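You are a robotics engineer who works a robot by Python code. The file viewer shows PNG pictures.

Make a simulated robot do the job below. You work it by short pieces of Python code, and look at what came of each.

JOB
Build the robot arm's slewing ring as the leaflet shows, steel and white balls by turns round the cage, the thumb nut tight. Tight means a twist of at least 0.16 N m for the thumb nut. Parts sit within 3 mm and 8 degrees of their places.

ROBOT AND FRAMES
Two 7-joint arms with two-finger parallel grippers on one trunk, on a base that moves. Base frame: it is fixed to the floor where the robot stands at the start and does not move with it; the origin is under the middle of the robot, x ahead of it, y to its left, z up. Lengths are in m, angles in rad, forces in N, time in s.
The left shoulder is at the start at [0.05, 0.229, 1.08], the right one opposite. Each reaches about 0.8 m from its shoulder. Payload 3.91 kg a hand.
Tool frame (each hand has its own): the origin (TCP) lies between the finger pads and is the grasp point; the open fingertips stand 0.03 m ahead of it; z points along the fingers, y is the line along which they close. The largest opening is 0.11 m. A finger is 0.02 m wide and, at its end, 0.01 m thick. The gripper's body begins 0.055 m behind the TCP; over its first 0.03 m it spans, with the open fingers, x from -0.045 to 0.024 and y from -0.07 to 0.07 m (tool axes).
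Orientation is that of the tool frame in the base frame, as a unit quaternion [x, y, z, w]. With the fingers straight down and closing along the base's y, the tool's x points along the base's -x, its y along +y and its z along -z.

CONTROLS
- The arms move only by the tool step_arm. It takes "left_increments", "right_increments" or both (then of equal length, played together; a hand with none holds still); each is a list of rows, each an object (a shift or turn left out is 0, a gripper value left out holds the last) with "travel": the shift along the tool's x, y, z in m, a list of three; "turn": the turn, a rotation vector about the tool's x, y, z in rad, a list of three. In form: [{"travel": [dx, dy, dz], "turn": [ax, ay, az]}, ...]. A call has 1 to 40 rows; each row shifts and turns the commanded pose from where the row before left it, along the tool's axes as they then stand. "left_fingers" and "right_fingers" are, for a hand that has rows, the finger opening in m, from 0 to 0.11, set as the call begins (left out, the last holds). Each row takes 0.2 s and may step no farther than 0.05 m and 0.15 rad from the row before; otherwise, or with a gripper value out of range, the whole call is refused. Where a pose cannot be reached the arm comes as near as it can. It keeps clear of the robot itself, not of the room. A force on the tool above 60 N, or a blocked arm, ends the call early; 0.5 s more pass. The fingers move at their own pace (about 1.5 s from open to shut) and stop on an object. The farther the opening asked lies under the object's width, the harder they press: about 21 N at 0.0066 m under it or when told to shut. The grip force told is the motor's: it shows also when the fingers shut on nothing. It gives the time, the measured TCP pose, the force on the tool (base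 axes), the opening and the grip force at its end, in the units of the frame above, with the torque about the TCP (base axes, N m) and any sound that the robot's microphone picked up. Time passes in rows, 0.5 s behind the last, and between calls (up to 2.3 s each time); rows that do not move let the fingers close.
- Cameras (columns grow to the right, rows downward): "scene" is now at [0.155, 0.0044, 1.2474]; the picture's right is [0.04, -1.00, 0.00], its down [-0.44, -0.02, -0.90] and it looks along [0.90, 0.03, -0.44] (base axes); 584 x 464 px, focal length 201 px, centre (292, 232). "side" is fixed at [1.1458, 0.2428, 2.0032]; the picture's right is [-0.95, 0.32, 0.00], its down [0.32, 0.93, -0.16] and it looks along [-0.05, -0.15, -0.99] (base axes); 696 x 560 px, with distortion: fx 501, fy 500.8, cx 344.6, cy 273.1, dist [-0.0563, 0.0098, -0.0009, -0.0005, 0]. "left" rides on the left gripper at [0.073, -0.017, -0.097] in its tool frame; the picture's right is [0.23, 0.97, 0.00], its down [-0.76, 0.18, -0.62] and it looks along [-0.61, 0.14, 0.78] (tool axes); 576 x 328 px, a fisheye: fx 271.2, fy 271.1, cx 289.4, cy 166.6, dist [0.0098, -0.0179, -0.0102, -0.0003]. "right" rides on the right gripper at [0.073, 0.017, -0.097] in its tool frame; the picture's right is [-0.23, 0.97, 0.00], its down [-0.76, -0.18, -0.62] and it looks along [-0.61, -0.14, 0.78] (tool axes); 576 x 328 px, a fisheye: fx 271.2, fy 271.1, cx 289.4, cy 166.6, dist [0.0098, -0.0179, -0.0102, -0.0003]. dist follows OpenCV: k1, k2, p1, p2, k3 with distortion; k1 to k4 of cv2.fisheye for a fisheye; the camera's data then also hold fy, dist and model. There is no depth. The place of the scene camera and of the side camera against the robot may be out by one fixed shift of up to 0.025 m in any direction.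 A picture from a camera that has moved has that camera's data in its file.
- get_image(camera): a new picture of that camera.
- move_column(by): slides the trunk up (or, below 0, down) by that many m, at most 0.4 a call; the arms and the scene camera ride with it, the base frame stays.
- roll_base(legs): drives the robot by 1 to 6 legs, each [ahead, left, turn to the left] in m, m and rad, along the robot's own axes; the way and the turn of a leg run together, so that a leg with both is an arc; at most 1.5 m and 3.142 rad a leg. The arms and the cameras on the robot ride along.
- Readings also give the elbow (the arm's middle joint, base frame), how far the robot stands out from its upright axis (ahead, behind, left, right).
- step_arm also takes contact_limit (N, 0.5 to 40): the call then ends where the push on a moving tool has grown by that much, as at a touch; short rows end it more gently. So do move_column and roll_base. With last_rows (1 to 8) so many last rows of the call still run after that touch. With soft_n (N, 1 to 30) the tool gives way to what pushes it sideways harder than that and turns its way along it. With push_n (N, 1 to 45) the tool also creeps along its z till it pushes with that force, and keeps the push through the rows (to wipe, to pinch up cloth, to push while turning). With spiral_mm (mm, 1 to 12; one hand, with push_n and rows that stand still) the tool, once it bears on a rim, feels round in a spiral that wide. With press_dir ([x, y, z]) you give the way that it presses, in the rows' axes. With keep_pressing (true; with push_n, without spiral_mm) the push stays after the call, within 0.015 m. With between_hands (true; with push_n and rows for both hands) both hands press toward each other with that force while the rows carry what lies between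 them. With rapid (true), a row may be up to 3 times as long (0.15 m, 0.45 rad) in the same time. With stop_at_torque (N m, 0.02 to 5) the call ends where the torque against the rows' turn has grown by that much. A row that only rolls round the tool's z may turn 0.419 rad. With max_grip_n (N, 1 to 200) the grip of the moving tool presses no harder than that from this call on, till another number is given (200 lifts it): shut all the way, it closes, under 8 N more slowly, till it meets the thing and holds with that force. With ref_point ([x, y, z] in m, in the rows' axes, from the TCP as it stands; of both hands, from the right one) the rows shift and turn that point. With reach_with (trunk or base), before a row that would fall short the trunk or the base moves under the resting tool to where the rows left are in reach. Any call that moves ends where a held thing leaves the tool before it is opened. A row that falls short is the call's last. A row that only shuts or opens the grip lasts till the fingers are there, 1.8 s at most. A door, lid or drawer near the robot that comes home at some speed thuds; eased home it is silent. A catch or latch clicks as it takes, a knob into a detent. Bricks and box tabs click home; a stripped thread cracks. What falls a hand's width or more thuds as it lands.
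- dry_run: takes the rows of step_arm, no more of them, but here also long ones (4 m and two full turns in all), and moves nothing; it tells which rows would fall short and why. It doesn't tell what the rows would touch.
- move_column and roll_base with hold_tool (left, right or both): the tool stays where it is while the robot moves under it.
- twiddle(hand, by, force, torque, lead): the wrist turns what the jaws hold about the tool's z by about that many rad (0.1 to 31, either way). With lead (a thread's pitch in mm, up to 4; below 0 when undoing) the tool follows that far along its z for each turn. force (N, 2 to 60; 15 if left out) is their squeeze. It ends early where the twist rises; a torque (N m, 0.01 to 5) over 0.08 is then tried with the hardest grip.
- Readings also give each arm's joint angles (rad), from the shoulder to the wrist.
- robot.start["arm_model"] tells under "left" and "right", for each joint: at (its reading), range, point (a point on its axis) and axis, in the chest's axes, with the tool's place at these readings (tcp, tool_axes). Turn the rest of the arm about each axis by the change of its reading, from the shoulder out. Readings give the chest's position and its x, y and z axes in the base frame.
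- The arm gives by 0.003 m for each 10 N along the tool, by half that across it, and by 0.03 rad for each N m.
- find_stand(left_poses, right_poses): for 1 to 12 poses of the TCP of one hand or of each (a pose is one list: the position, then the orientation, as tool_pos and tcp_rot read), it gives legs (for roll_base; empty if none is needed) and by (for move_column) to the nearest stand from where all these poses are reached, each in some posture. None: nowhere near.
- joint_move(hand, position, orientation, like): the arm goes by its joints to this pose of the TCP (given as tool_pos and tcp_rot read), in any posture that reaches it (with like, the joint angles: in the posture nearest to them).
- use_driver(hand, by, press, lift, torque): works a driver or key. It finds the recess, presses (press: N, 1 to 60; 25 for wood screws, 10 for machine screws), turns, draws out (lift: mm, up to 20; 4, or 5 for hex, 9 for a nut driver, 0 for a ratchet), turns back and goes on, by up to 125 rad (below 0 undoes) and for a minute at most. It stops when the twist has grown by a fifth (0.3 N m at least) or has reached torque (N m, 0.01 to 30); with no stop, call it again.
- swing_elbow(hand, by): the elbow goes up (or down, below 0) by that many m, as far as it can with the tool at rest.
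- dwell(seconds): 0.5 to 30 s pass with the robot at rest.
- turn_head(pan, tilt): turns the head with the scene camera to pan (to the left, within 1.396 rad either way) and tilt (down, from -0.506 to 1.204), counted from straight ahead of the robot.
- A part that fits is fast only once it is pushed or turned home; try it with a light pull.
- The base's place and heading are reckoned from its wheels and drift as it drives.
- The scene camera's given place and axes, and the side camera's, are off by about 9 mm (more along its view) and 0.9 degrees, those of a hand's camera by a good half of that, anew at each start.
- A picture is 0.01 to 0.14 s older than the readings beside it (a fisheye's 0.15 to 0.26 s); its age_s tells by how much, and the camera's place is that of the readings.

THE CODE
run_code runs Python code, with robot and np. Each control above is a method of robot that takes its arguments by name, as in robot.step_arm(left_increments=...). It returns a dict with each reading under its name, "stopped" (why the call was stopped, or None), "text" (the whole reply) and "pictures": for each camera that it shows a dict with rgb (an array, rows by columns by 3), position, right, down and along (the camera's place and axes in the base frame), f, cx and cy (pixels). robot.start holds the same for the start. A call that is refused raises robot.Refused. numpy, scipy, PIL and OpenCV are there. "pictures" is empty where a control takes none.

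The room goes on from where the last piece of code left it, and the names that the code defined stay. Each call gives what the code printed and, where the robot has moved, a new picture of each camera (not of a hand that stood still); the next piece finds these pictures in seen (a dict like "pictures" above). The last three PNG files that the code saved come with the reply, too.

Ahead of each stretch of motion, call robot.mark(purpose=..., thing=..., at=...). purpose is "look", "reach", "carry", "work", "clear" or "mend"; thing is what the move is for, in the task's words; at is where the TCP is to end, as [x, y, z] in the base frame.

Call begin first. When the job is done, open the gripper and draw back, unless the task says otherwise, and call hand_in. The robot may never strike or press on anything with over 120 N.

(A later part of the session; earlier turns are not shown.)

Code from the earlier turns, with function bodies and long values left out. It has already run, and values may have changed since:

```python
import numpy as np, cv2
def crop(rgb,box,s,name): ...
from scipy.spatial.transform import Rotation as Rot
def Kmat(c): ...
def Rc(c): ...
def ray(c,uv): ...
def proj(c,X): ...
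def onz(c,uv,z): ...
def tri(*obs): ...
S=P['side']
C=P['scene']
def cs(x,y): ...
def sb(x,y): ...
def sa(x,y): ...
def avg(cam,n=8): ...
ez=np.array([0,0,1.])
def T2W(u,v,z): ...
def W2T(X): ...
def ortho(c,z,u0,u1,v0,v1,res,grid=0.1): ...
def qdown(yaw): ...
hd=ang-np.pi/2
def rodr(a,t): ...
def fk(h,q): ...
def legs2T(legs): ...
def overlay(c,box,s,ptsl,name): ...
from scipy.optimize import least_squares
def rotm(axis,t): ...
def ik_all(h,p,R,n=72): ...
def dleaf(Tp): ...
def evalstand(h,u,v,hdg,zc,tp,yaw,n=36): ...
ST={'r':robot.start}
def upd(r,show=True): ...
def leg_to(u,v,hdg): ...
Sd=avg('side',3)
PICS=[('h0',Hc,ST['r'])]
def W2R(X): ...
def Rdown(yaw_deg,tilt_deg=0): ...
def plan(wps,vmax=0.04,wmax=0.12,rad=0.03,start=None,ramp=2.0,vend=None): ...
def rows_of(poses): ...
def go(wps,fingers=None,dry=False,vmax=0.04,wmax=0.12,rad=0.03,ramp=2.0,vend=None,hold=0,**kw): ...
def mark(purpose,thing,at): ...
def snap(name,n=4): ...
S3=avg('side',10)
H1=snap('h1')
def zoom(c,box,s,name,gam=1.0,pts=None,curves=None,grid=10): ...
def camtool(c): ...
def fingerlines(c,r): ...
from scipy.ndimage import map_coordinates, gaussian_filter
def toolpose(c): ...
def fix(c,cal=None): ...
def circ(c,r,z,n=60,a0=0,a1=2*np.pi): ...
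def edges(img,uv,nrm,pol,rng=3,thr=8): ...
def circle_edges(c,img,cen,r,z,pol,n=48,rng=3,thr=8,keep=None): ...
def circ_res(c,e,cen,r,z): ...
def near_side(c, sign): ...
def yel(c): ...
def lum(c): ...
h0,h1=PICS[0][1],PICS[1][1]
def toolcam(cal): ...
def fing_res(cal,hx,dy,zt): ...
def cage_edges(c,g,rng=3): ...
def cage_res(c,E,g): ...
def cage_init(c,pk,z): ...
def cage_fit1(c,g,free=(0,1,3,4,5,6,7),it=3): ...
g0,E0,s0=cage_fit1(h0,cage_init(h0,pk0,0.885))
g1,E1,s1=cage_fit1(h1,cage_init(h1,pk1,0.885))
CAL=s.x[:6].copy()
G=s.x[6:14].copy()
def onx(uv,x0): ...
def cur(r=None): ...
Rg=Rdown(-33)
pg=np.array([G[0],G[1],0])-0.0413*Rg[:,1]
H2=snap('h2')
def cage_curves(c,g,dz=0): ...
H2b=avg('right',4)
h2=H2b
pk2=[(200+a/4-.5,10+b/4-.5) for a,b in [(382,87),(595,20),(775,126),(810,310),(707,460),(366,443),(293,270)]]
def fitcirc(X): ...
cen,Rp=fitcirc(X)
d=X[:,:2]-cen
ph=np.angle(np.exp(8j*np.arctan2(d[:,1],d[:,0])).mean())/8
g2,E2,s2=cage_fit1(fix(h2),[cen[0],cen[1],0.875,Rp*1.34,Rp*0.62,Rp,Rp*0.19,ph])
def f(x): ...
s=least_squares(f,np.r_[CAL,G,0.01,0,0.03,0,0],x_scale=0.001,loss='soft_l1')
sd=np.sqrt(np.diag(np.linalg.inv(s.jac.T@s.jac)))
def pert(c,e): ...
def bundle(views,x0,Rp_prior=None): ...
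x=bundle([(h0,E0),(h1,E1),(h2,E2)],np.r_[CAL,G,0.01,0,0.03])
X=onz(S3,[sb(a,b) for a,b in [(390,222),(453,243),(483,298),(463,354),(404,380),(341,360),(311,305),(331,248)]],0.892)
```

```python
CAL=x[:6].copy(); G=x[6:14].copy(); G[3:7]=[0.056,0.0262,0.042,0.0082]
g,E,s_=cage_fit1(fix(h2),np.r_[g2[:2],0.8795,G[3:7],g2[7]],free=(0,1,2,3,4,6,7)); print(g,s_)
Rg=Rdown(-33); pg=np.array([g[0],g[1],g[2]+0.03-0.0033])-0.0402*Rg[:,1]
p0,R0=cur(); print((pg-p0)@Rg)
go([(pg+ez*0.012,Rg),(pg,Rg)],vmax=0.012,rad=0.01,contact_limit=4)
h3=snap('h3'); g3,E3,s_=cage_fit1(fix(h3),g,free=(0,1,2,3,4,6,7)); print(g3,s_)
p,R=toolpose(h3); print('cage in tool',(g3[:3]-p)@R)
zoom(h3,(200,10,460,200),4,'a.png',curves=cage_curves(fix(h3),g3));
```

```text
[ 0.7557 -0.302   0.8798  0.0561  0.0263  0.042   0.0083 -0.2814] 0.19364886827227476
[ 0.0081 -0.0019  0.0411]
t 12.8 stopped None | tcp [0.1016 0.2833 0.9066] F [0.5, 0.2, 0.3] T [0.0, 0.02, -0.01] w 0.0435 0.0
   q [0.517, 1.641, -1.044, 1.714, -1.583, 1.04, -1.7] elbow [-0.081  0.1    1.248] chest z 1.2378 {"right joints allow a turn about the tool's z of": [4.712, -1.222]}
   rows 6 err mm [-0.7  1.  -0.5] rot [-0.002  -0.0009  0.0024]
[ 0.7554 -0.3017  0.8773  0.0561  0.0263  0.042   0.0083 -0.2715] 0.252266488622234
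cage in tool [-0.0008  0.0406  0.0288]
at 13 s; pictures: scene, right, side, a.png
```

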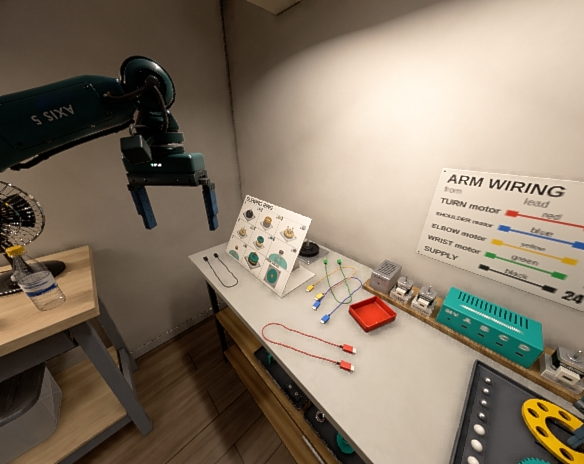

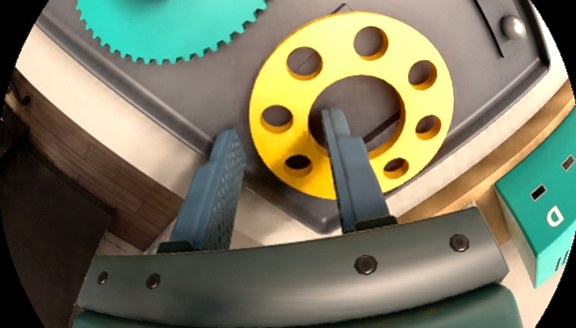

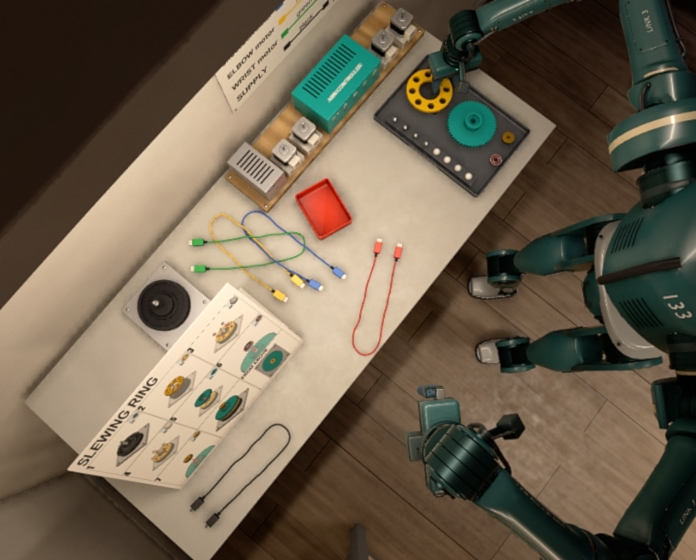

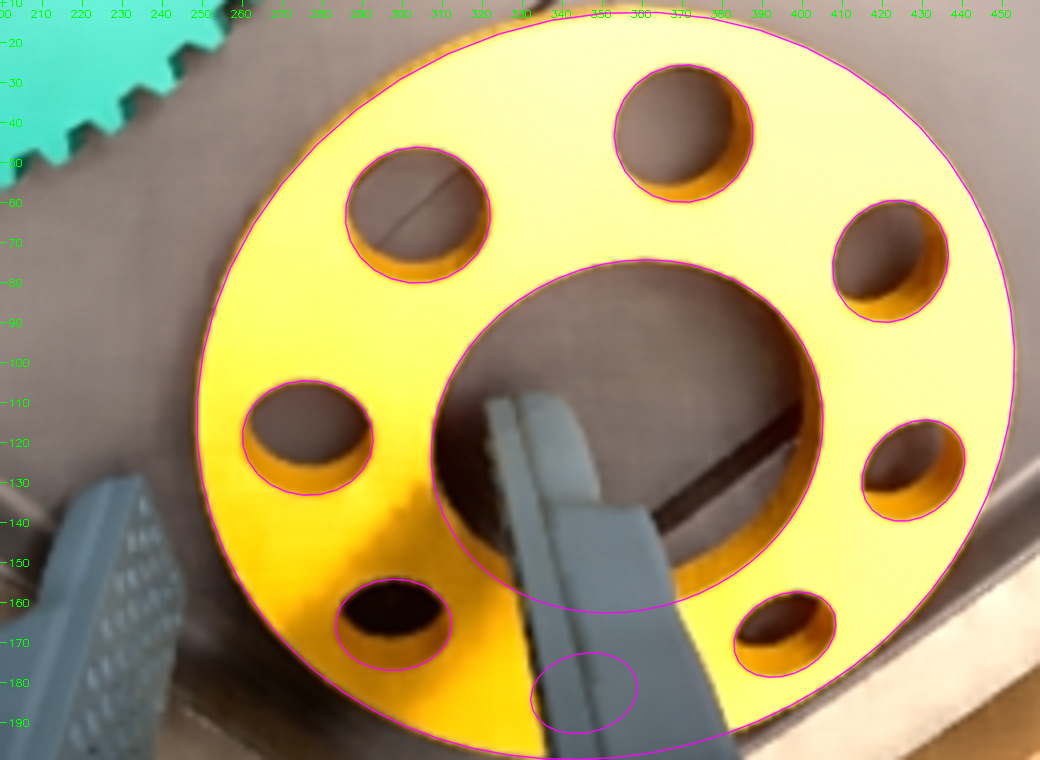

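```python
Z={'travel':[0,0,0],'turn':[0,0,0]}
def row(t=(0,0,0),w=(0,0,0)): return {'travel':[float(v) for v in t],'turn':[float(v) for v in w]}
upd(robot.step_arm(right_increments=[row((-0.0004,0.0002,0.0018))]*2,contact_limit=4))
h4=snap('h4'); g4,E4,s_=cage_fit1(fix(h4),g3,free=(0,1,2,3,4,6,7)); print(g4,s_)
p,R=toolpose(h4); print('cage in tool',(g4[:3]-p)@R)
upd(robot.step_arm(right_increments=[Z],right_fingers=0.0,max_grip_n=20))
h5=snap('h5'); g5,E5,s_=cage_fit1(fix(h5),g4,free=(0,1,2,3,4,6,7)); print(g5,s_)
p,R=toolpose(h5); print('cage in tool',(g5[:3]-p)@R)
zoom(h5,(210,70,390,210),6,'a.png',0.8);
```

```text
t 13.6 stopped None | tcp [0.1024 0.2849 0.9028] F [-0.2, 0.2, 0.5] T [0.04, -0.03, 0.02] w 0.0435 0.1
   q [0.515, 1.632, -1.045, 1.702, -1.587, 1.037, -1.705] elbow [-0.082  0.102  1.249] chest z 1.2378 {"right joints allow a turn about the tool's z of": [4.712, -1.222]}
[ 0.7557 -0.3039  0.8734  0.0584  0.0261  0.042   0.0076 -0.2676] 0.725257560575737
cage in tool [0.0002 0.04   0.0308]
t 14.4 stopped None | tcp [0.1023 0.2848 0.9026] F [0.3, 0.0, 0.3] T [-0.01, 0.02, -0.01] w 0.0299 21.0
   q [0.515, 1.632, -1.045, 1.702, -1.587, 1.037, -1.705] elbow [-0.082  0.102  1.249] chest z 1.2378 {'left_mean force': [-0.06, -0.06, -0.15], 'right_mean force': [-0.12, 0.03, 0.06], "right joints allow a turn about the tool's z of": [4.712, -1.222]}
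[ 0.7562 -0.3045  0.8745  0.0587  0.0257  0.042   0.0077 -0.2827] 0.6504764362291656
cage in tool [-0.0004  0.0406  0.0295]
at 14 s; pictures: scene, right, side, a.png
```

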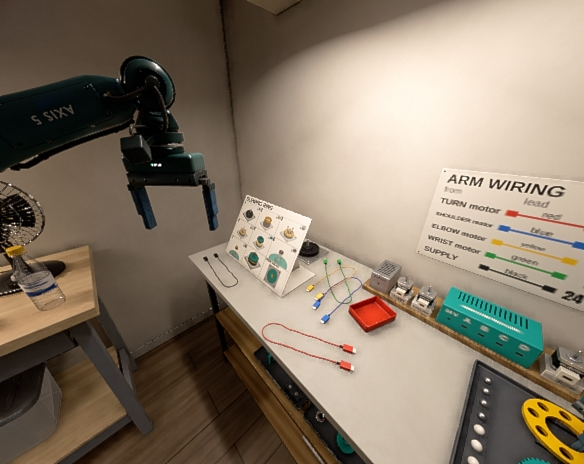

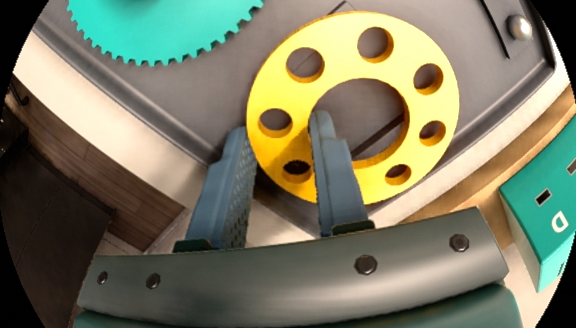

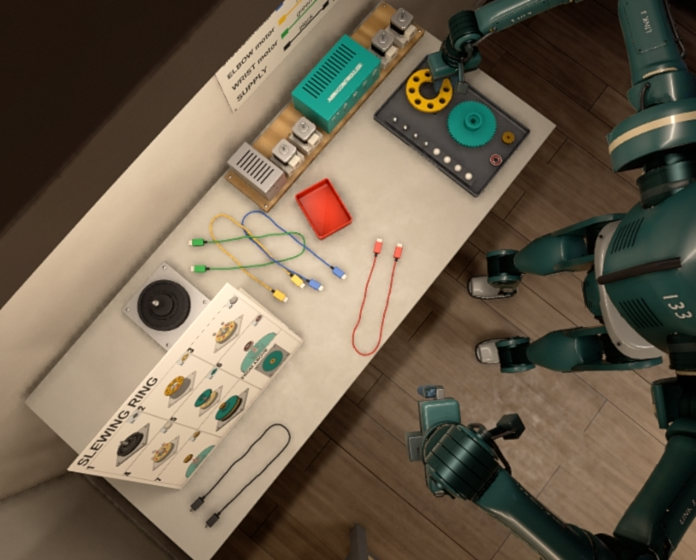

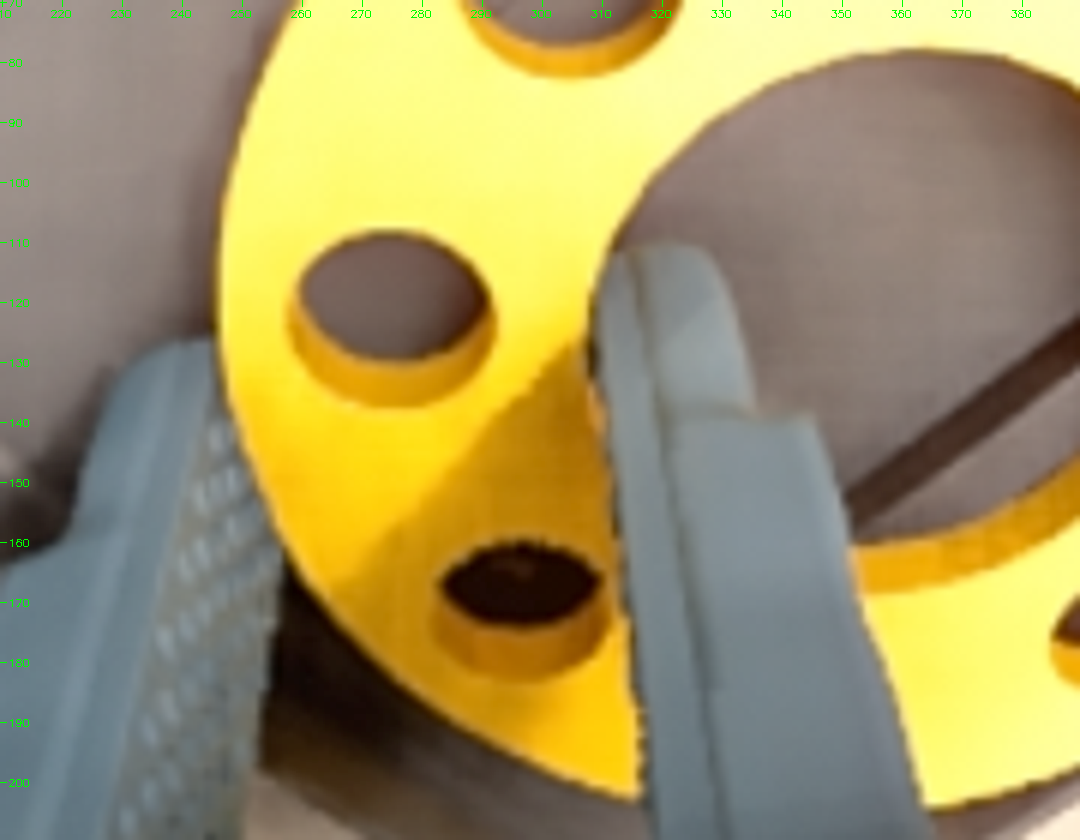

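```python
SHAPE=[0.0561,0.0263,0.042,0.0083]
def cage_score(c,g,I):
    cx,cy,z,Ro,Ri,Rp,rp,ph=g; a=np.linspace(0,2*np.pi,16,endpoint=False); D=np.c_[np.cos(a),np.sin(a),0*a]
    cs_=np.array([[cx+Rp*np.cos(ph+k*np.pi/4),cy+Rp*np.sin(ph+k*np.pi/4),z] for k in range(8)])
    A=np.vstack([(cs_[:,None]+(rp+0.0012)*D).reshape(-1,3),[cx,cy,z]+(Ri+0.0012)*D,[cx,cy,z]+(Ro-0.0012)*D])
    B=np.vstack([(cs_[:,None]+(rp-0.0012)*D).reshape(-1,3),[cx,cy,z]+(Ri-0.0012)*D,[cx,cy,z]+(Ro+0.0012)*D])
    a_,b_=proj(c,A),proj(c,B)
    return (map_coordinates(I,[a_[:,1],a_[:,0]],order=1,mode='nearest')-map_coordinates(I,[b_[:,1],b_[:,0]],order=1,mode='nearest')).mean()
from scipy.optimize import minimize
def cage_fit(c,g,span=0.004,dz=True):
    g=np.array(g,float); g[3:7]=SHAPE; I=gaussian_filter(c['rgb'][...,1].astype(float),1.0); best=None
    for dx in np.arange(-span,span+1e-6,0.002):
        for dy in np.arange(-span,span+1e-6,0.002):
            gg=g.copy(); gg[:2]+=[dx,dy]; s=cage_score(c,gg,I)
            if best is None or s>best[0]: best=(s,gg)
    g=best[1]
    def f(x): gg=g.copy(); gg[[0,1,2,7]]+=x*[0.001,0.001,0.001*dz,0.02]; return -cage_score(c,gg,I)
    x=minimize(f,np.zeros(4),method='Nelder-Mead',options=dict(initial_simplex=np.vstack([np.zeros(4),np.eye(4)*1.5]),xatol=0.05)).x
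    g[[0,1,2,7]]+=x*[0.001,0.001,0.001*dz,0.02]
    return cage_fit1(c,g,free=(0,1,2,7) if dz else (0,1,7))
for nm,c in (('h2',h2),('h3',h3),('h4',h4),('h5',h5)):
    gg,E,s_=cage_fit(fix(c),g3); p,R=toolpose(c); print(nm,gg[[0,1,2,7]],round(s_,2),'in tool',(gg[:3]-p)@R,'tcp',p)
G5=gg; CAGE_T=(gg[:3]-p)@R
zoom(h5,(230,0,470,215),4,'a.png',curves=cage_curves(fix(h5),G5)+cage_curves(fix(h5),G5,-0.006));
```

```text
h2 [ 0.7557 -0.302   0.8798 -0.2813] 0.19 in tool [0.008  0.0389 0.0675] tcp [ 0.7172 -0.3094  0.9476]
h3 [ 0.7555 -0.3018  0.8772 -0.2714] 0.26 in tool [-0.0008  0.0406  0.0288] tcp [ 0.7148 -0.3003  0.906 ]
h4 [ 0.7554 -0.3033  0.8805 -0.2705] 0.29 in tool [0.0008 0.0397 0.0237] tcp [ 0.7157 -0.3035  0.9041]
h5 [ 0.756  -0.304   0.8817 -0.2842] 0.26 in tool [0.0001 0.0404 0.0223] tcp [ 0.7156 -0.3035  0.9039]
at 14 s; pictures: a.png
```

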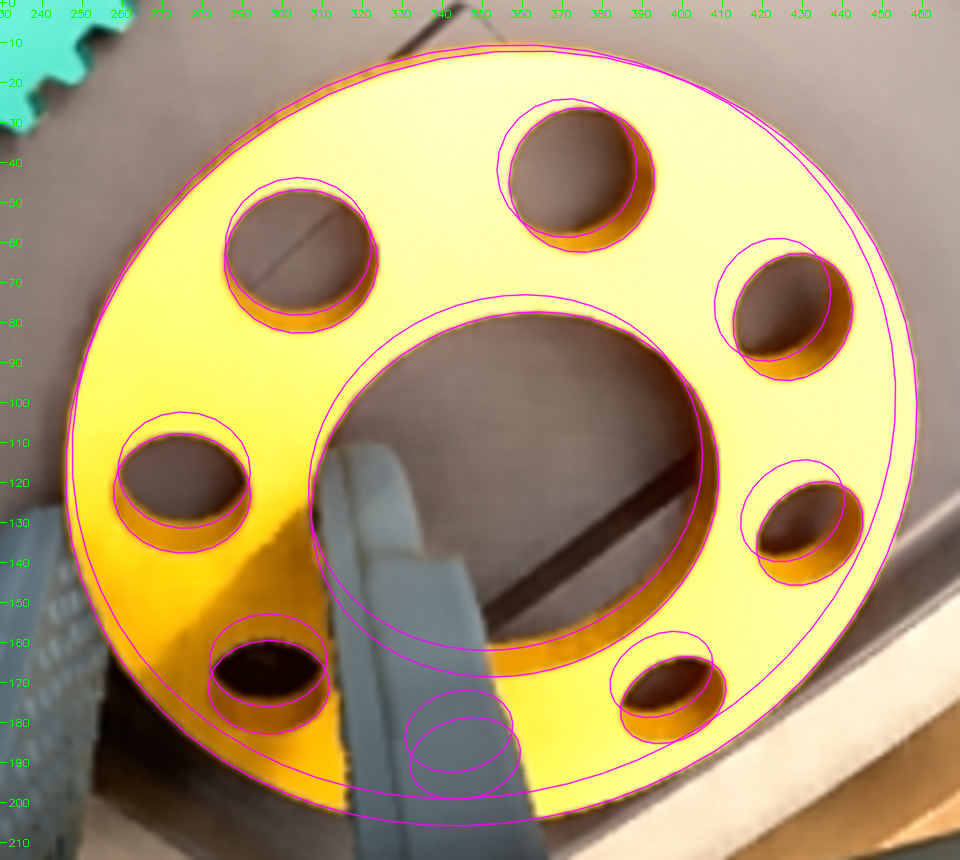

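```python
L1=seen.get('left') or robot.get_image(camera='left')['pictures']['left']
Sc2=robot.get_image(camera='scene')['pictures']['scene']
for n,a,b in (('fan hub',(550,252),(8,207)),('bottle cap',(531,207),(15,249)),('bench corner',(456,129),(97,309))):
    X,e=tri((L1,a),(Sc2,b)); print(n,W2T(X),e)
for hdg,u,v in ((35,0.825,-0.195),(40,0.813,-0.2),(45,0.797,-0.21)):
    print('==',hdg)
    for nm,tp,yaw in (('post',(0.93,0.45,0.925),15),('far',(0.96,0.48,0.925),0),('s1',(0.25,0.325,0.905),-180),('w4',(0.25,0.10,0.905),-180),('gear',(0.14,0.175,0.91),-150),('nut',(0.115,0.087,0.895),-150)):
        r=evalstand('right',u,v,np.radians(hdg),1.238,tp,np.radians(yaw),n=24)
        r=[x for x in r if x[2][5]>0 and x[2][2]<0 and x[1]>0.15 and x[0]>0.05]
        for x in r[::2 if len(r)>5 else 1]: print('   ',nm,round(x[0],3),round(x[1],2),x[2].round(2),x[3].round(2))
```

```text
fan hub [ 1.2341 -0.392   1.2264] [np.float64(0.0099), np.float64(0.0099)]
bottle cap [ 1.2663 -0.4257  1.0997] [np.float64(0.0161), np.float64(0.0161)]
bench corner [ 1.0982 -0.318   0.927 ] [np.float64(0.0099), np.float64(0.0099)]
== 35
    post 0.076 0.34 [ 1.64  0.5  -2.23  0.99 -1.14  1.1  -2.42] [0.72 0.28 1.24]
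    post 0.065 0.62 [ 1.51  0.56 -1.93  0.99 -1.39  1.22 -2.38] [0.7  0.29 1.22]
    post 0.055 0.63 [ 1.37  0.59 -1.63  0.99 -1.62  1.34 -2.37] [0.69 0.28 1.18]
    far 0.054 0.39 [ 1.53  0.32 -2.18  0.59 -1.06  1.2  -2.35] [0.77 0.27 1.21]
    s1 0.339 0.43 [ 2.46  2.13 -2.09  0.95 -2.08  1.54 -0.44] [0.39 0.06 1.11]
    s1 0.321 0.24 [-0.91  1.87 -0.98  0.95  0.44  0.87 -1.08] [0.46 0.2  1.28]
    s1 0.338 0.79 [-0.02  1.77 -1.38  0.95 -0.23  0.84 -0.76] [0.42 0.16 1.28]
    s1 0.341 0.56 [ 1.11  1.81 -2.01  0.95 -0.86  0.97 -0.5 ] [0.39 0.11 1.25]
    s1 0.341 0.36 [ 1.8   1.93 -2.21  0.95 -1.39  1.18 -0.38] [0.37 0.07 1.2 ]
    s1 0.341 0.41 [ 2.26  2.07 -2.16  0.95 -1.85  1.42 -0.39] [0.38 0.06 1.14]
    w4 0.331 0.49 [-0.66  1.9  -1.64  1.59  1.22  0.78 -2.08] [0.45 0.19 1.3 ]
    w4 0.341 0.43 [ 0.28  2.03 -2.14  1.59  0.52  0.49 -1.67] [0.41 0.11 1.35]
    w4 0.341 0.32 [ 0.84  2.25 -2.24  1.59 -0.57  0.5  -0.86] [0.38 0.   1.35]
    gear 0.341 0.31 [ 1.96  2.26 -1.92  0.79 -1.72  1.37 -1.33] [ 0.36 -0.01  1.16]
    gear 0.341 0.26 [ 2.25  2.3  -1.66  0.79 -2.19  1.56 -1.4 ] [ 0.38 -0.    1.12]
    gear 0.34 0.18 [ 2.55  2.29 -1.39  0.79 -2.68  1.69 -1.56] [0.4  0.03 1.08]
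    gear 0.341 0.16 [ 1.38  2.04 -2.41  0.79 -0.68  1.   -1.48] [0.36 0.03 1.25]
    gear 0.341 0.39 [ 1.67  2.17 -2.17  0.79 -1.23  1.17 -1.35] [ 0.36 -0.    1.21]
    nut 0.341 0.19 [ 1.85  2.38 -1.99  0.75 -1.54  1.27 -1.5 ] [ 0.36 -0.06  1.17]
    nut 0.341 0.15 [ 2.34  2.41 -1.34  0.75 -2.5   1.61 -1.67] [ 0.39 -0.03  1.09]
    nut 0.341 0.25 [ 1.62  2.27 -2.31  0.75 -1.03  1.09 -1.56] [ 0.36 -0.04  1.22]
== 40
    post 0.085 0.26 [ 1.69  0.6  -2.31  1.06 -1.11  1.05 -2.4 ] [0.72 0.29 1.26]
    post 0.074 0.56 [ 1.55  0.67 -2.    1.06 -1.36  1.18 -2.35] [0.7  0.29 1.23]
    post 0.064 0.66 [ 1.39  0.7  -1.67  1.06 -1.59  1.31 -2.34] [0.69 0.29 1.19]
    post 0.057 0.56 [ 1.22  0.69 -1.34  1.06 -1.81  1.45 -2.35] [0.68 0.29 1.16]
    post 0.054 0.43 [ 1.07  0.64 -1.01  1.06 -2.03  1.57 -2.4 ] [0.69 0.27 1.12]
    far 0.068 0.31 [ 1.57  0.44 -2.25  0.7  -1.02  1.16 -2.3 ] [0.76 0.28 1.23]
    far 0.056 0.6 [ 1.49  0.49 -1.97  0.7  -1.28  1.24 -2.26] [0.75 0.28 1.21]
    s1 0.332 0.37 [ 2.28  2.2  -1.98  0.97 -2.    1.5  -0.43] [0.39 0.06 1.12]
    s1 0.324 0.29 [ 2.65  2.27 -1.81  0.97 -2.47  1.7  -0.58] [0.42 0.08 1.07]
    s1 0.322 0.78 [-0.28  1.79 -1.45  0.97  0.23  0.83 -1.  ] [0.44 0.19 1.28]
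    s1 0.332 0.57 [ 0.75  1.83 -1.99  0.97 -0.46  0.86 -0.67] [0.41 0.14 1.28]
    s1 0.333 0.4 [ 1.42  1.95 -2.16  0.97 -1.05  1.03 -0.45] [0.38 0.1  1.24]
    s1 0.333 0.45 [ 1.89  2.08 -2.12  0.97 -1.55  1.26 -0.38] [0.37 0.07 1.19]
    w4 0.318 0.5 [-0.65  1.82 -1.76  1.58  1.32  0.86 -2.13] [0.46 0.21 1.29]
    w4 0.333 0.24 [ 0.35  2.01 -2.33  1.58  0.71  0.54 -1.82] [0.42 0.13 1.34]
    w4 0.333 0.2 [ 0.83  2.27 -2.36  1.58 -0.35  0.47 -1.04] [0.38 0.03 1.35]
    gear 0.333 0.23 [ 1.86  2.34 -1.93  0.78 -1.62  1.33 -1.34] [ 0.37 -0.01  1.17]
    gear 0.333 0.19 [ 2.13  2.38 -1.63  0.78 -2.09  1.52 -1.4 ] [ 0.38 -0.    1.12]
    gear 0.333 0.2 [ 2.4   2.36 -1.33  0.78 -2.58  1.67 -1.54] [0.4  0.03 1.09]
    gear 0.333 0.2 [ 1.48  2.18 -2.36  0.78 -0.85  1.05 -1.45] [0.36 0.03 1.24]
    gear 0.333 0.27 [ 1.73  2.3  -2.07  0.78 -1.37  1.23 -1.35] [ 0.36 -0.    1.2 ]
    nut 0.327 0.23 [ 2.7   2.21 -0.43  0.73  2.64  1.63 -2.1 ] [0.42 0.08 1.09]
    nut 0.326 0.22 [ 2.75  2.12 -0.22  0.73  2.39  1.57 -2.17] [0.42 0.1  1.1 ]
    nut 0.33 0.34 [-0.81  1.34 -1.98  0.73  1.42  1.23 -2.29] [0.4  0.12 1.18]
    nut 0.333 0.17 [ 1.58  2.34 -2.4   0.73 -0.9   1.06 -1.62] [ 0.36 -0.02  1.22]
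    nut 0.333 0.17 [ 1.67  2.4  -2.22  0.73 -1.17  1.14 -1.56] [ 0.36 -0.04  1.2 ]
== 45
    post 0.089 0.18 [ 1.73  0.67 -2.39  1.07 -1.06  1.02 -2.41] [0.72 0.29 1.26]
    post 0.067 0.67 [ 1.42  0.79 -1.73  1.07 -1.54  1.28 -2.33] [0.69 0.3  1.2 ]
    post 0.055 0.46 [ 1.06  0.74 -1.03  1.07 -1.98  1.55 -2.38] [0.68 0.28 1.13]
    far 0.073 0.24 [ 1.6   0.52 -2.32  0.72 -0.96  1.13 -2.3 ] [0.77 0.28 1.23]
    far 0.061 0.53 [ 1.51  0.57 -2.03  0.72 -1.22  1.21 -2.26] [0.75 0.29 1.21]
    s1 0.331 0.31 [ 2.15  2.26 -1.92  0.97 -1.93  1.47 -0.42] [0.39 0.06 1.13]
    s1 0.325 0.25 [ 2.5   2.32 -1.72  0.97 -2.39  1.67 -0.55] [0.42 0.08 1.08]
    s1 0.304 0.5 [-0.66  1.77 -1.41  0.97  0.66  0.9  -1.2 ] [0.47 0.23 1.27]
    s1 0.326 0.53 [ 0.46  1.82 -2.04  0.97 -0.01  0.82 -0.89] [0.43 0.18 1.29]
    s1 0.331 0.35 [ 1.13  1.95 -2.22  0.97 -0.67  0.9  -0.58] [0.4  0.13 1.27]
    s1 0.331 0.41 [ 1.59  2.09 -2.16  0.97 -1.23  1.1  -0.41] [0.38 0.08 1.22]
    s1 0.331 0.36 [ 1.97  2.21 -2.01  0.97 -1.7   1.35 -0.39] [0.38 0.06 1.16]
    w4 0.309 0.51 [-0.64  1.75 -1.85  1.58  1.4   0.94 -2.15] [0.46 0.22 1.27]
    w4 0.325 0.21 [ 0.07  1.85 -2.36  1.58  1.17  0.76 -2.08] [0.44 0.19 1.31]
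    gear 0.331 0.15 [ 1.79  2.41 -1.95  0.78 -1.52  1.29 -1.35] [ 0.36 -0.01  1.18]
    gear 0.32 0.38 [-0.77  1.45 -1.94  0.78  1.32  1.21 -2.15] [0.42 0.17 1.2 ]
    gear 0.331 0.25 [ 1.56  2.31 -2.27  0.78 -1.02  1.1  -1.41] [0.36 0.02 1.23]
    gear 0.331 0.2 [ 1.67  2.37 -2.11  0.78 -1.28  1.19 -1.36] [0.36 0.   1.21]
    nut 0.325 0.35 [ 2.61  2.2  -0.16  0.72  2.49  1.6  -2.15] [0.42 0.09 1.09]
    nut 0.328 0.25 [-0.9   1.26 -1.97  0.72  1.52  1.27 -2.3 ] [0.4  0.13 1.17]
at 14 s; pictures: none, as the robot has not moved
```

```python
zoom(C,(0,110,220,320),5,'a.png',0.7); zoom(Sc2,(0,150,170,450),4,'b.png',0.7); zoom(L1,(370,0,576,328),4,'c.png',0.8);
print(W2T(onz(S,(358,527),0)))
```

```text
[ 1.2244 -0.3986  0.    ]
at 14 s; pictures: a.png, b.png, c.png
```

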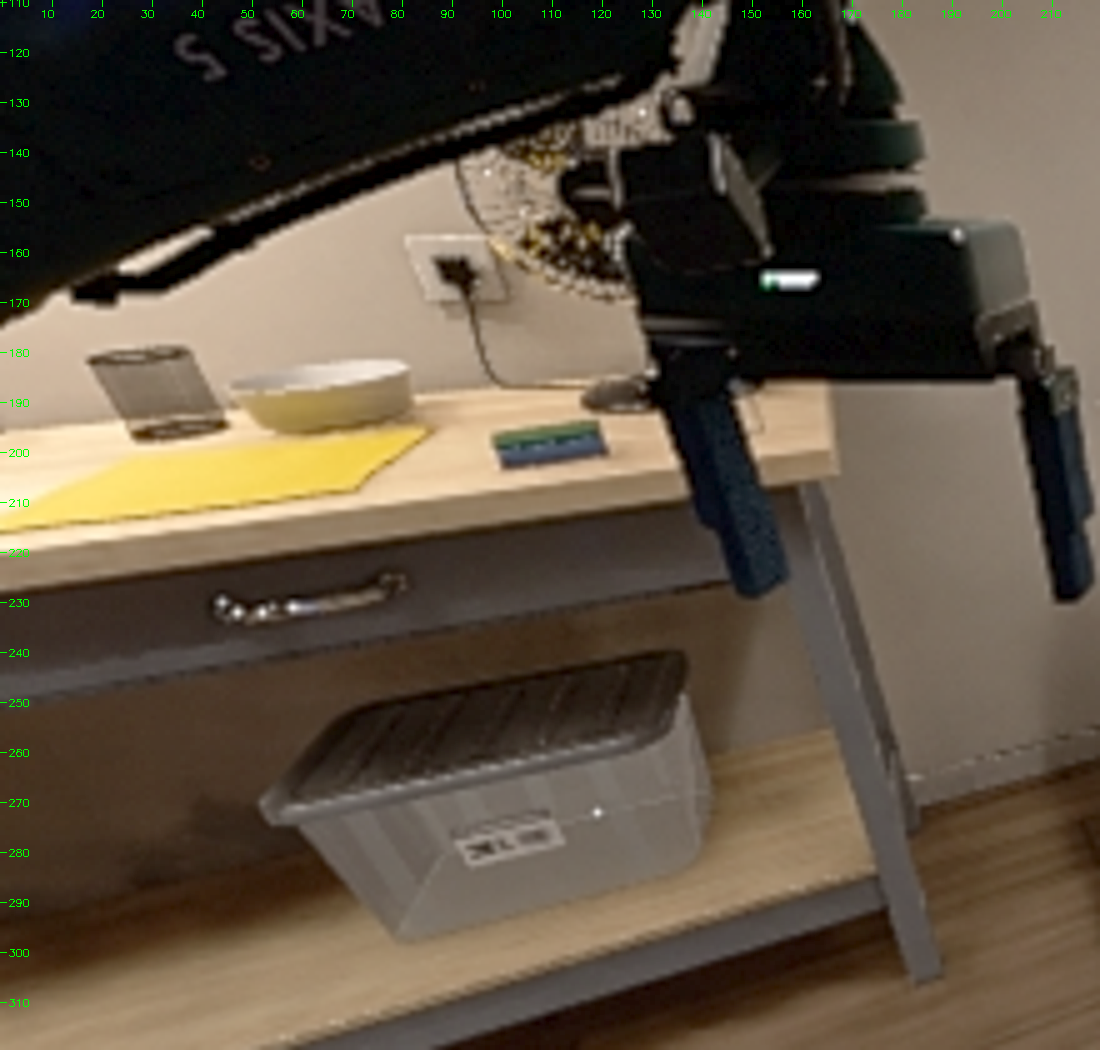

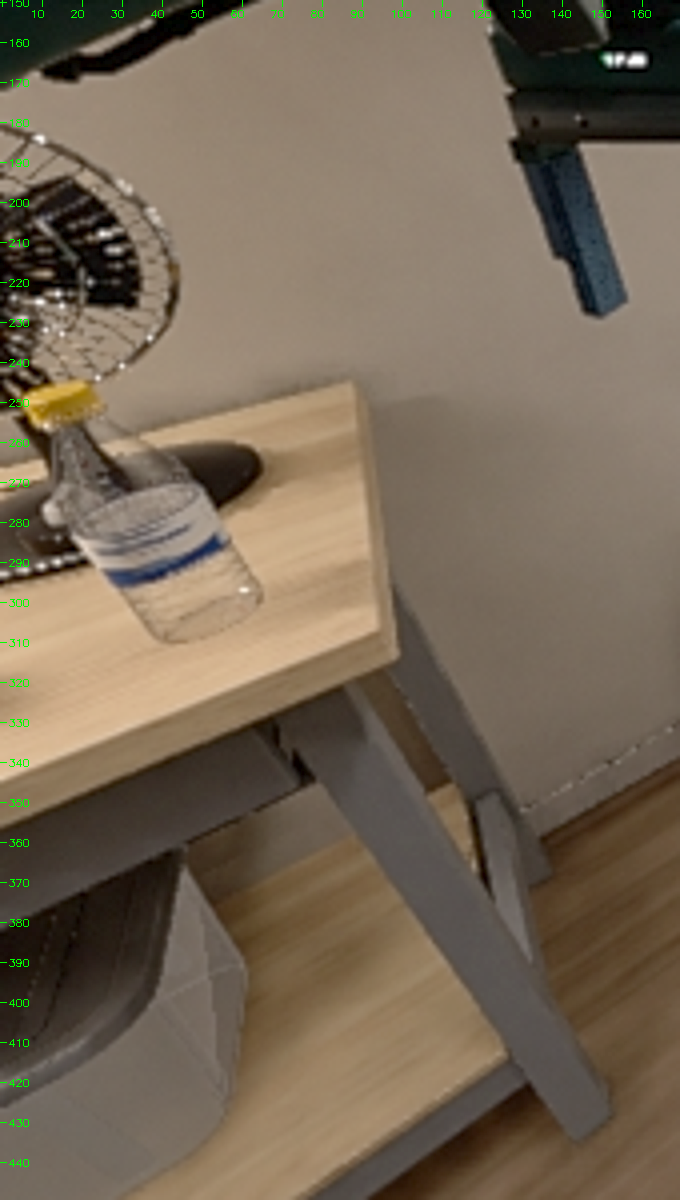

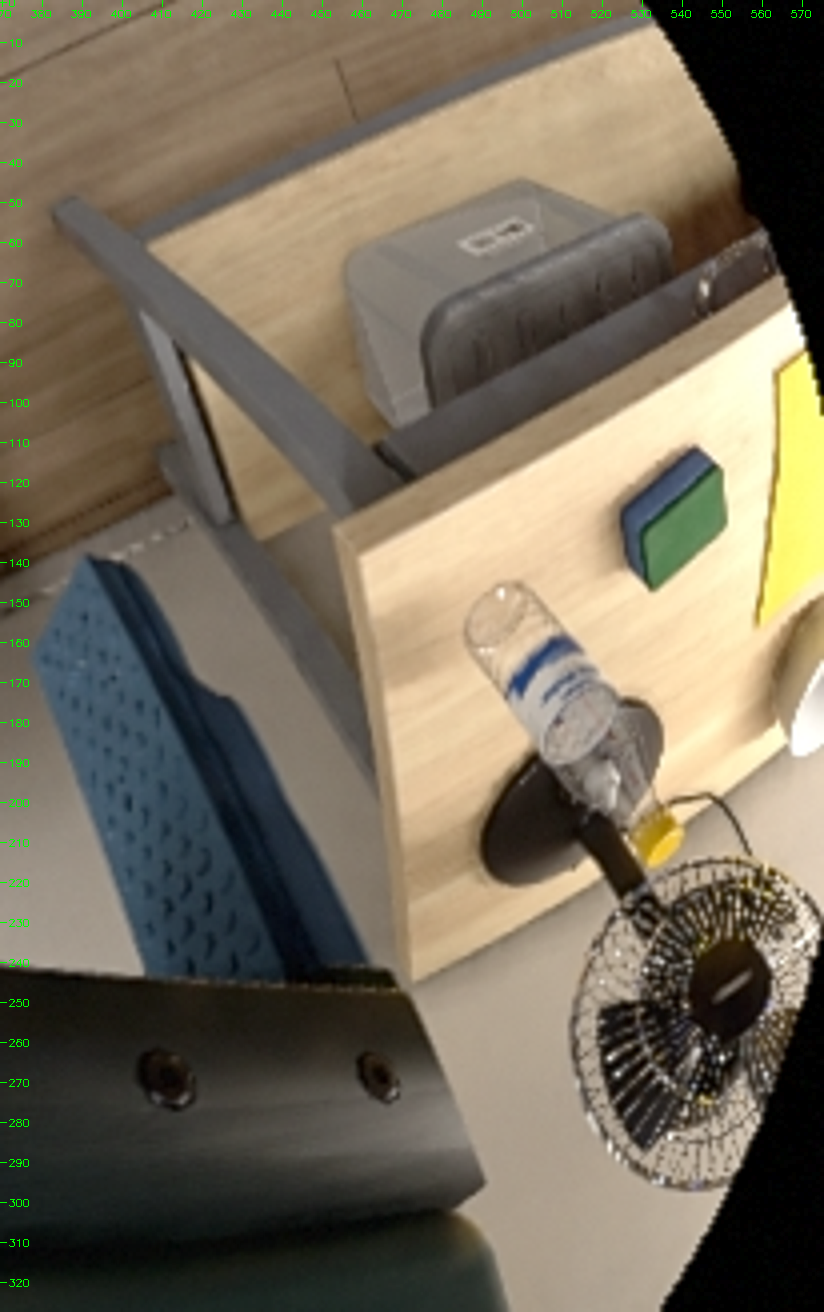

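```python
X,e=tri((C,(166.5,200)),(Sc2,(95,307)),(L1,(459,138))); print('corner',W2T(X),e); zb=X[2]
for n,uv in (('back corner',(473,245)),('bottle foot',(497,157)),('fan base',(512,197))): print(n,W2T(onz(L1,uv,zb)))
X,e=tri((C,(119,148)),(L1,(552,246))); print('hub',W2T(X),e)
X,e=tri((Sc2,(44,217)),(L1,(513,262))); print('fan right',W2T(X),e)
X,e=tri((Sc2,(15,249)),(L1,(535,210))); print('cap',W2T(X),e)
ql=np.array(ST['r']['left_joint angles']); p,R,P_,A_=fk('left',ql)
for hdg,u,v in ((35,0.825,-0.195),(40,0.813,-0.2)):
    c=T2W(u,v,1.238); Rb=rotm('z',hd+np.radians(hdg))
    print(hdg,W2T(np.vstack([P_[[1,3,5]],p])@Rb.T+c).round(2).tolist())
```

```text
corner [ 1.1628 -0.3347  0.892 ] [np.float64(0.0044), np.float64(0.0085), np.float64(0.0113)]
back corner [ 1.7053 -0.328   0.892 ]
bottle foot [ 1.2839 -0.4317  0.892 ]
fan base [ 1.5167 -0.4973  0.892 ]
hub [ 1.453  -0.5128  1.1572] [np.float64(0.0125), np.float64(0.0125)]
fan right [ 1.4618 -0.3781  1.1278] [np.float64(0.0132), np.float64(0.0132)]
cap [ 1.281  -0.4337  1.1002] [np.float64(0.0095), np.float64(0.0095)]
35 [[1.04, -0.29, 1.24], [1.32, -0.18, 1.34], [1.28, 0.09, 1.45], [1.28, 0.09, 1.26]]
40 [[1.02, -0.31, 1.24], [1.3, -0.23, 1.34], [1.3, 0.05, 1.45], [1.3, 0.05, 1.26]]
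at 14 s; pictures: none, as the robot has not moved
```

```python
print('table edge',W2T(onz(fix(h0),[(395,8),(430,37),(470,77),(505,120)],0.857)))
x,y,th=ST['r']['robot x, y, heading']
for uv in ((583,293),(596,240),(603,222),(622,213),(617,350),(660,366)):
    print(uv,[W2R(onz(Sd,uv,z)).round(3).tolist() for z in (0.86,1.0)])
STAND=(0.83,-0.185,36)
cF=T2W(STAND[0],STAND[1],0); RF=rotm('z',hd+np.radians(STAND[2])); RN=rotm('z',th)
pw=RN@RF.T@(T2W(0.68,0.40,1.05)-cF)+[x,y,0]; Rw=RN@RF.T@Rdown(15); print(W2T(pw))
p0,R0=cur()
mark('carry','cage',T2W(0.89,0.455,0.92))
go([(p0+ez*0.05,R0),(pw,Rw)],rad=0.04,vmax=0.03,wmax=0.1,ramp=3)
h6=snap('h6')
def inframe(c,p,R):
    d=dict(c); d['position']=R.T@(c['position']-p); d['right'],d['down'],d['along']=Rc(c)@R; return d
FLIP=np.diag([-1,1,-1.])
def held_cage(c,t0,ph0):
    tcm=toolcam(CAL); tcm['rgb']=c['rgb']; x=np.r_[t0,0,0,ph0]
    def cam(x): return inframe(tcm,x[:3],FLIP@Rot.from_rotvec([x[3],x[4],0]).as_matrix())
    g,_,_=cage_fit(cam(x),np.r_[0,0,0,SHAPE,ph0]); x[:3]+=FLIP@g[:3]; x[5]=g[7]
    for i in range(4):
        E=cage_edges(cam(x),np.r_[0,0,0,SHAPE,x[5]],3 if i<3 else 1.6)
        s=least_squares(lambda x:cage_res(cam(x),E,np.r_[0,0,0,SHAPE,x[5]]),x,loss='soft_l1',f_scale=0.3,x_scale=[.001]*3+[.01]*3); x=s.x
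    return x,np.std(s.fun),cam(x)
ph_t=G5[7]-(hd+np.radians(-33))
for c in (h4,h5,h6):
    xh,s_,cm=held_cage(c,CAGE_T,ph_t); print(xh,s_)
zoom(h6,(200,0,480,230),4,'a.png',curves=cage_curves(cm,np.r_[0,0,0,SHAPE,xh[5]]));
```

```text
table edge [[0.2637 0.0109 0.857 ]
 [0.3462 0.0079 0.857 ]
 [0.4712 0.0046 0.857 ]
 [0.6399 0.001  0.857 ]]
(583, 293) [[0.041, 0.003, 0.86], [0.11, 0.015, 1.0]]
(596, 240) [[-0.011, -0.12, 0.86], [0.065, -0.093, 1.0]]
(603, 222) [[-0.036, -0.162, 0.86], [0.043, -0.13, 1.0]]
(622, 213) [[-0.086, -0.18, 0.86], [-0.002, -0.146, 1.0]]
(617, 350) [[-0.019, 0.141, 0.86], [0.058, 0.135, 1.0]]
(660, 366) [[-0.114, 0.186, 0.86], [-0.026, 0.175, 1.0]]
[0.1984 0.2839 1.05  ]
t 17.7 stopped None | tcp [0.1984 0.2816 1.048 ] F [1.3, 0.7, -1.0] T [-0.01, 0.01, -0.01] w 0.0299 21.4
   q [0.754, 1.473, -0.698, 1.815, -1.627, 1.641, -2.457] elbow [-0.053  0.122  1.222] chest z 1.2378 {"right joints allow a turn about the tool's z of": [5.411, -0.524]}
   rows 15 err mm [-0.4  1.  -0.1] rot [-0.0014 -0.0042 -0.0084]
[ 0.0008  0.0397  0.0236 -0.0014  0.0036  1.3144] 0.27132469225191996
[ 0.0001  0.0404  0.0222 -0.0011  0.0027  1.3005] 0.265903281752773
[ 0.0001  0.0405  0.0224 -0.0024  0.0004  1.301 ] 0.33715204456081344
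at 18 s; pictures: scene, right, side, a.png
```

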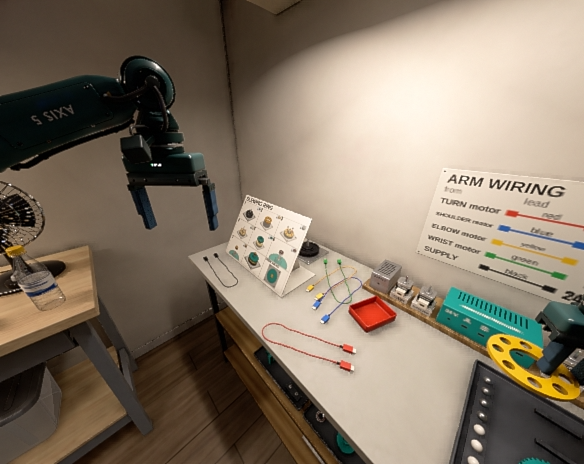

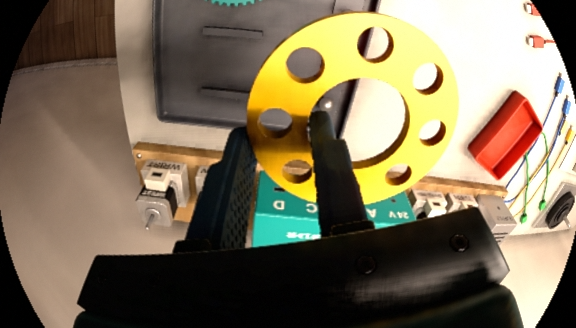

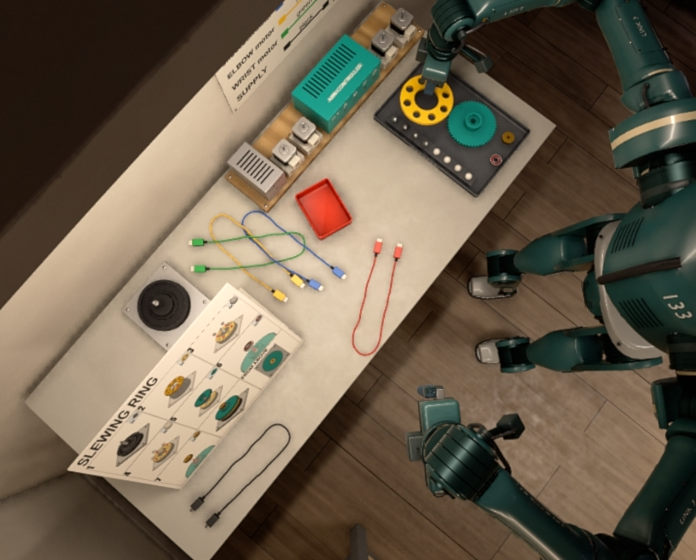

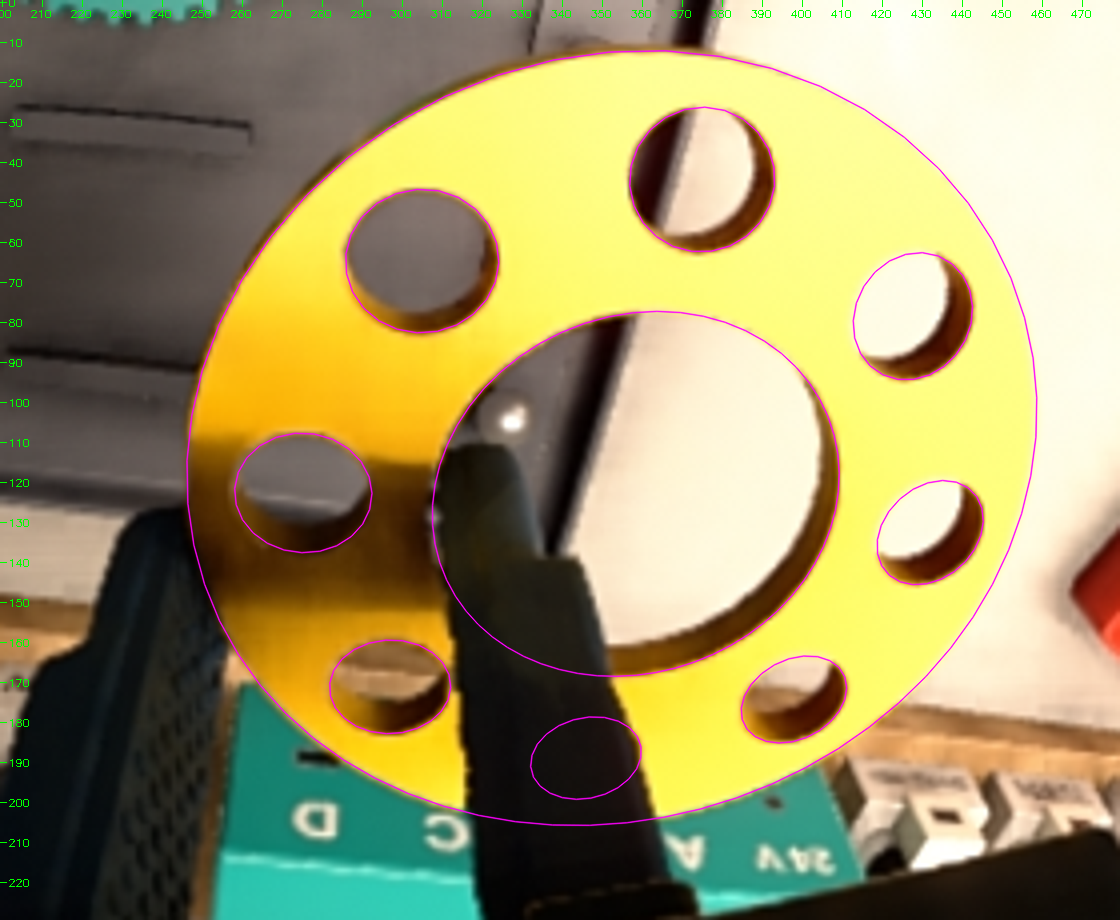

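```python
HELD=xh.copy()
lg=leg_to(0.83,-0.172,36); print(lg)
r=upd(robot.roll_base(legs=[lg]))
x,y,th=r['robot x, y, heading']; print(W2T([x,y,0]),np.degrees(th-hd), r['stands out'])
```

```text
[0.4746201963532449, 0.34018501890040315, -0.1409724354387526]
t 24.7 stopped stopped in leg 1: the robot was blocked (the scanner: something stands in the base's way); the commanded pose is now the measured one | tcp [0.5051 0.3588 1.048 ] F [0.4, -0.2, -0.5] T [-0.05, 0.04, -0.02] w 0.0299 20.5
   q [0.754, 1.471, -0.698, 1.812, -1.627, 1.642, -2.464] elbow [0.266 0.18  1.22 ] chest z 1.238 {'stops so far': 1, 'stopped in leg 1': "the robot was blocked (the scanner: something stands in the base's way); the commanded pose is now the measured one"}
[ 0.6236 -0.2316  0.    ] 39.37887165824825 [0.548, 0.295, 0.462, 0.595]
at 25 s; pictures: scene, right, left, side
```

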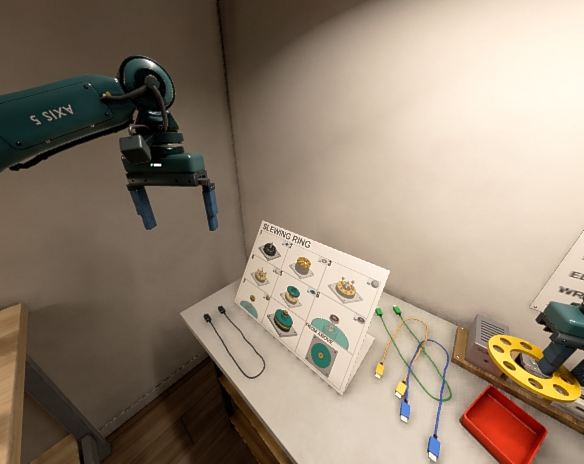

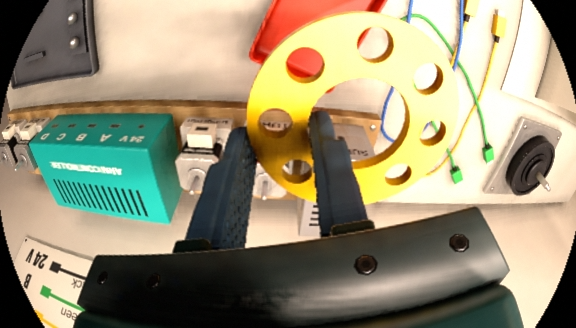

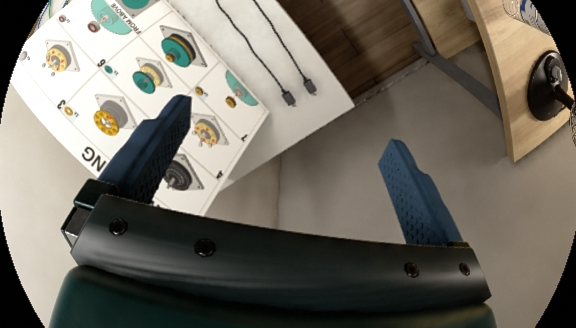

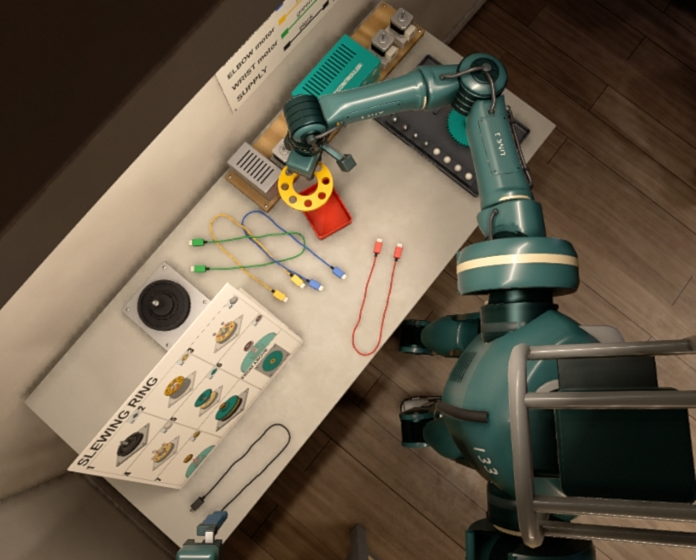

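```python
X0=ST['r']['robot x, y, heading']
def legs2T(legs):
    x,y,th=ST['r']['robot x, y, heading']
    for a,l,t in legs:
        x+=a*np.cos(th)-l*np.sin(th); y+=a*np.sin(th)+l*np.cos(th); th+=t
    return W2T([x,y,0])[:2].round(3).tolist(),round(np.degrees(th-hd))
res=set()
for h in ('right','left'):
  for u in (0.45,0.6,0.75,0.9):
    for v in (0.46,0.49,0.52,0.545,0.57):
        r=robot.find_stand(**{h+'_poses':[list(T2W(u,v,0.98))+list(qdown(hd))]})
        if r['legs'] is not None: print(h,u,v,legs2T(r['legs']),r['by'])
        else: break
Sc3=avg('scene',3); L2=avg('left',3); h7=snap('h7')
zoom(L2,(0,0,290,230),4,'a.png',grid=0); zoom(h7,(470,90,576,230),8,'b.png',0.7); zoom(Sc3,(225,210,400,400),6,'c.png',grid=0);
```

```text
right 0.45 0.46 ([0.624, -0.232], 39) 0.0
right 0.45 0.49 ([0.624, -0.232], 39) 0.0
right 0.45 0.52 ([0.624, -0.232], 39) 0.0
right 0.45 0.545 ([0.412, -0.252], 69) 0.0
right 0.6 0.46 ([0.624, -0.232], 39) 0.0
right 0.6 0.49 ([0.624, -0.232], 39) 0.0
right 0.6 0.52 ([0.682, -0.279], 69) 0.0
right 0.75 0.46 ([0.787, -0.269], 69) 0.0
right 0.75 0.49 ([0.787, -0.269], 69) 0.0
right 0.75 0.52 ([0.787, -0.269], 69) 0.0
right 0.9 0.46 ([0.893, -0.258], 69) 0.0
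right 0.9 0.49 ([0.893, -0.258], 69) 0.0
right 0.9 0.52 ([0.893, -0.258], 69) 0.0
right 0.9 0.545 ([0.893, -0.258], 69) 0.0
left 0.45 0.46 ([0.412, -0.252], -51) 0.0
left 0.45 0.49 ([0.412, -0.252], -51) 0.0
left 0.45 0.52 ([0.412, -0.252], -51) 0.0
left 0.6 0.46 ([0.412, -0.252], -51) 0.0
left 0.6 0.49 ([0.412, -0.252], -51) 0.0
left 0.6 0.52 ([0.412, -0.252], -51) 0.0
left 0.75 0.46 ([0.682, -0.279], -51) 0.0
left 0.75 0.49 ([0.682, -0.279], -51) 0.0
left 0.9 0.46 ([0.787, -0.269], -51) 0.0
left 0.9 0.49 ([0.787, -0.269], -51) 0.0
left 0.9 0.52 ([0.787, -0.269], -51) -0.1
at 25 s; pictures: scene, side, a.png, b.png, c.png
```

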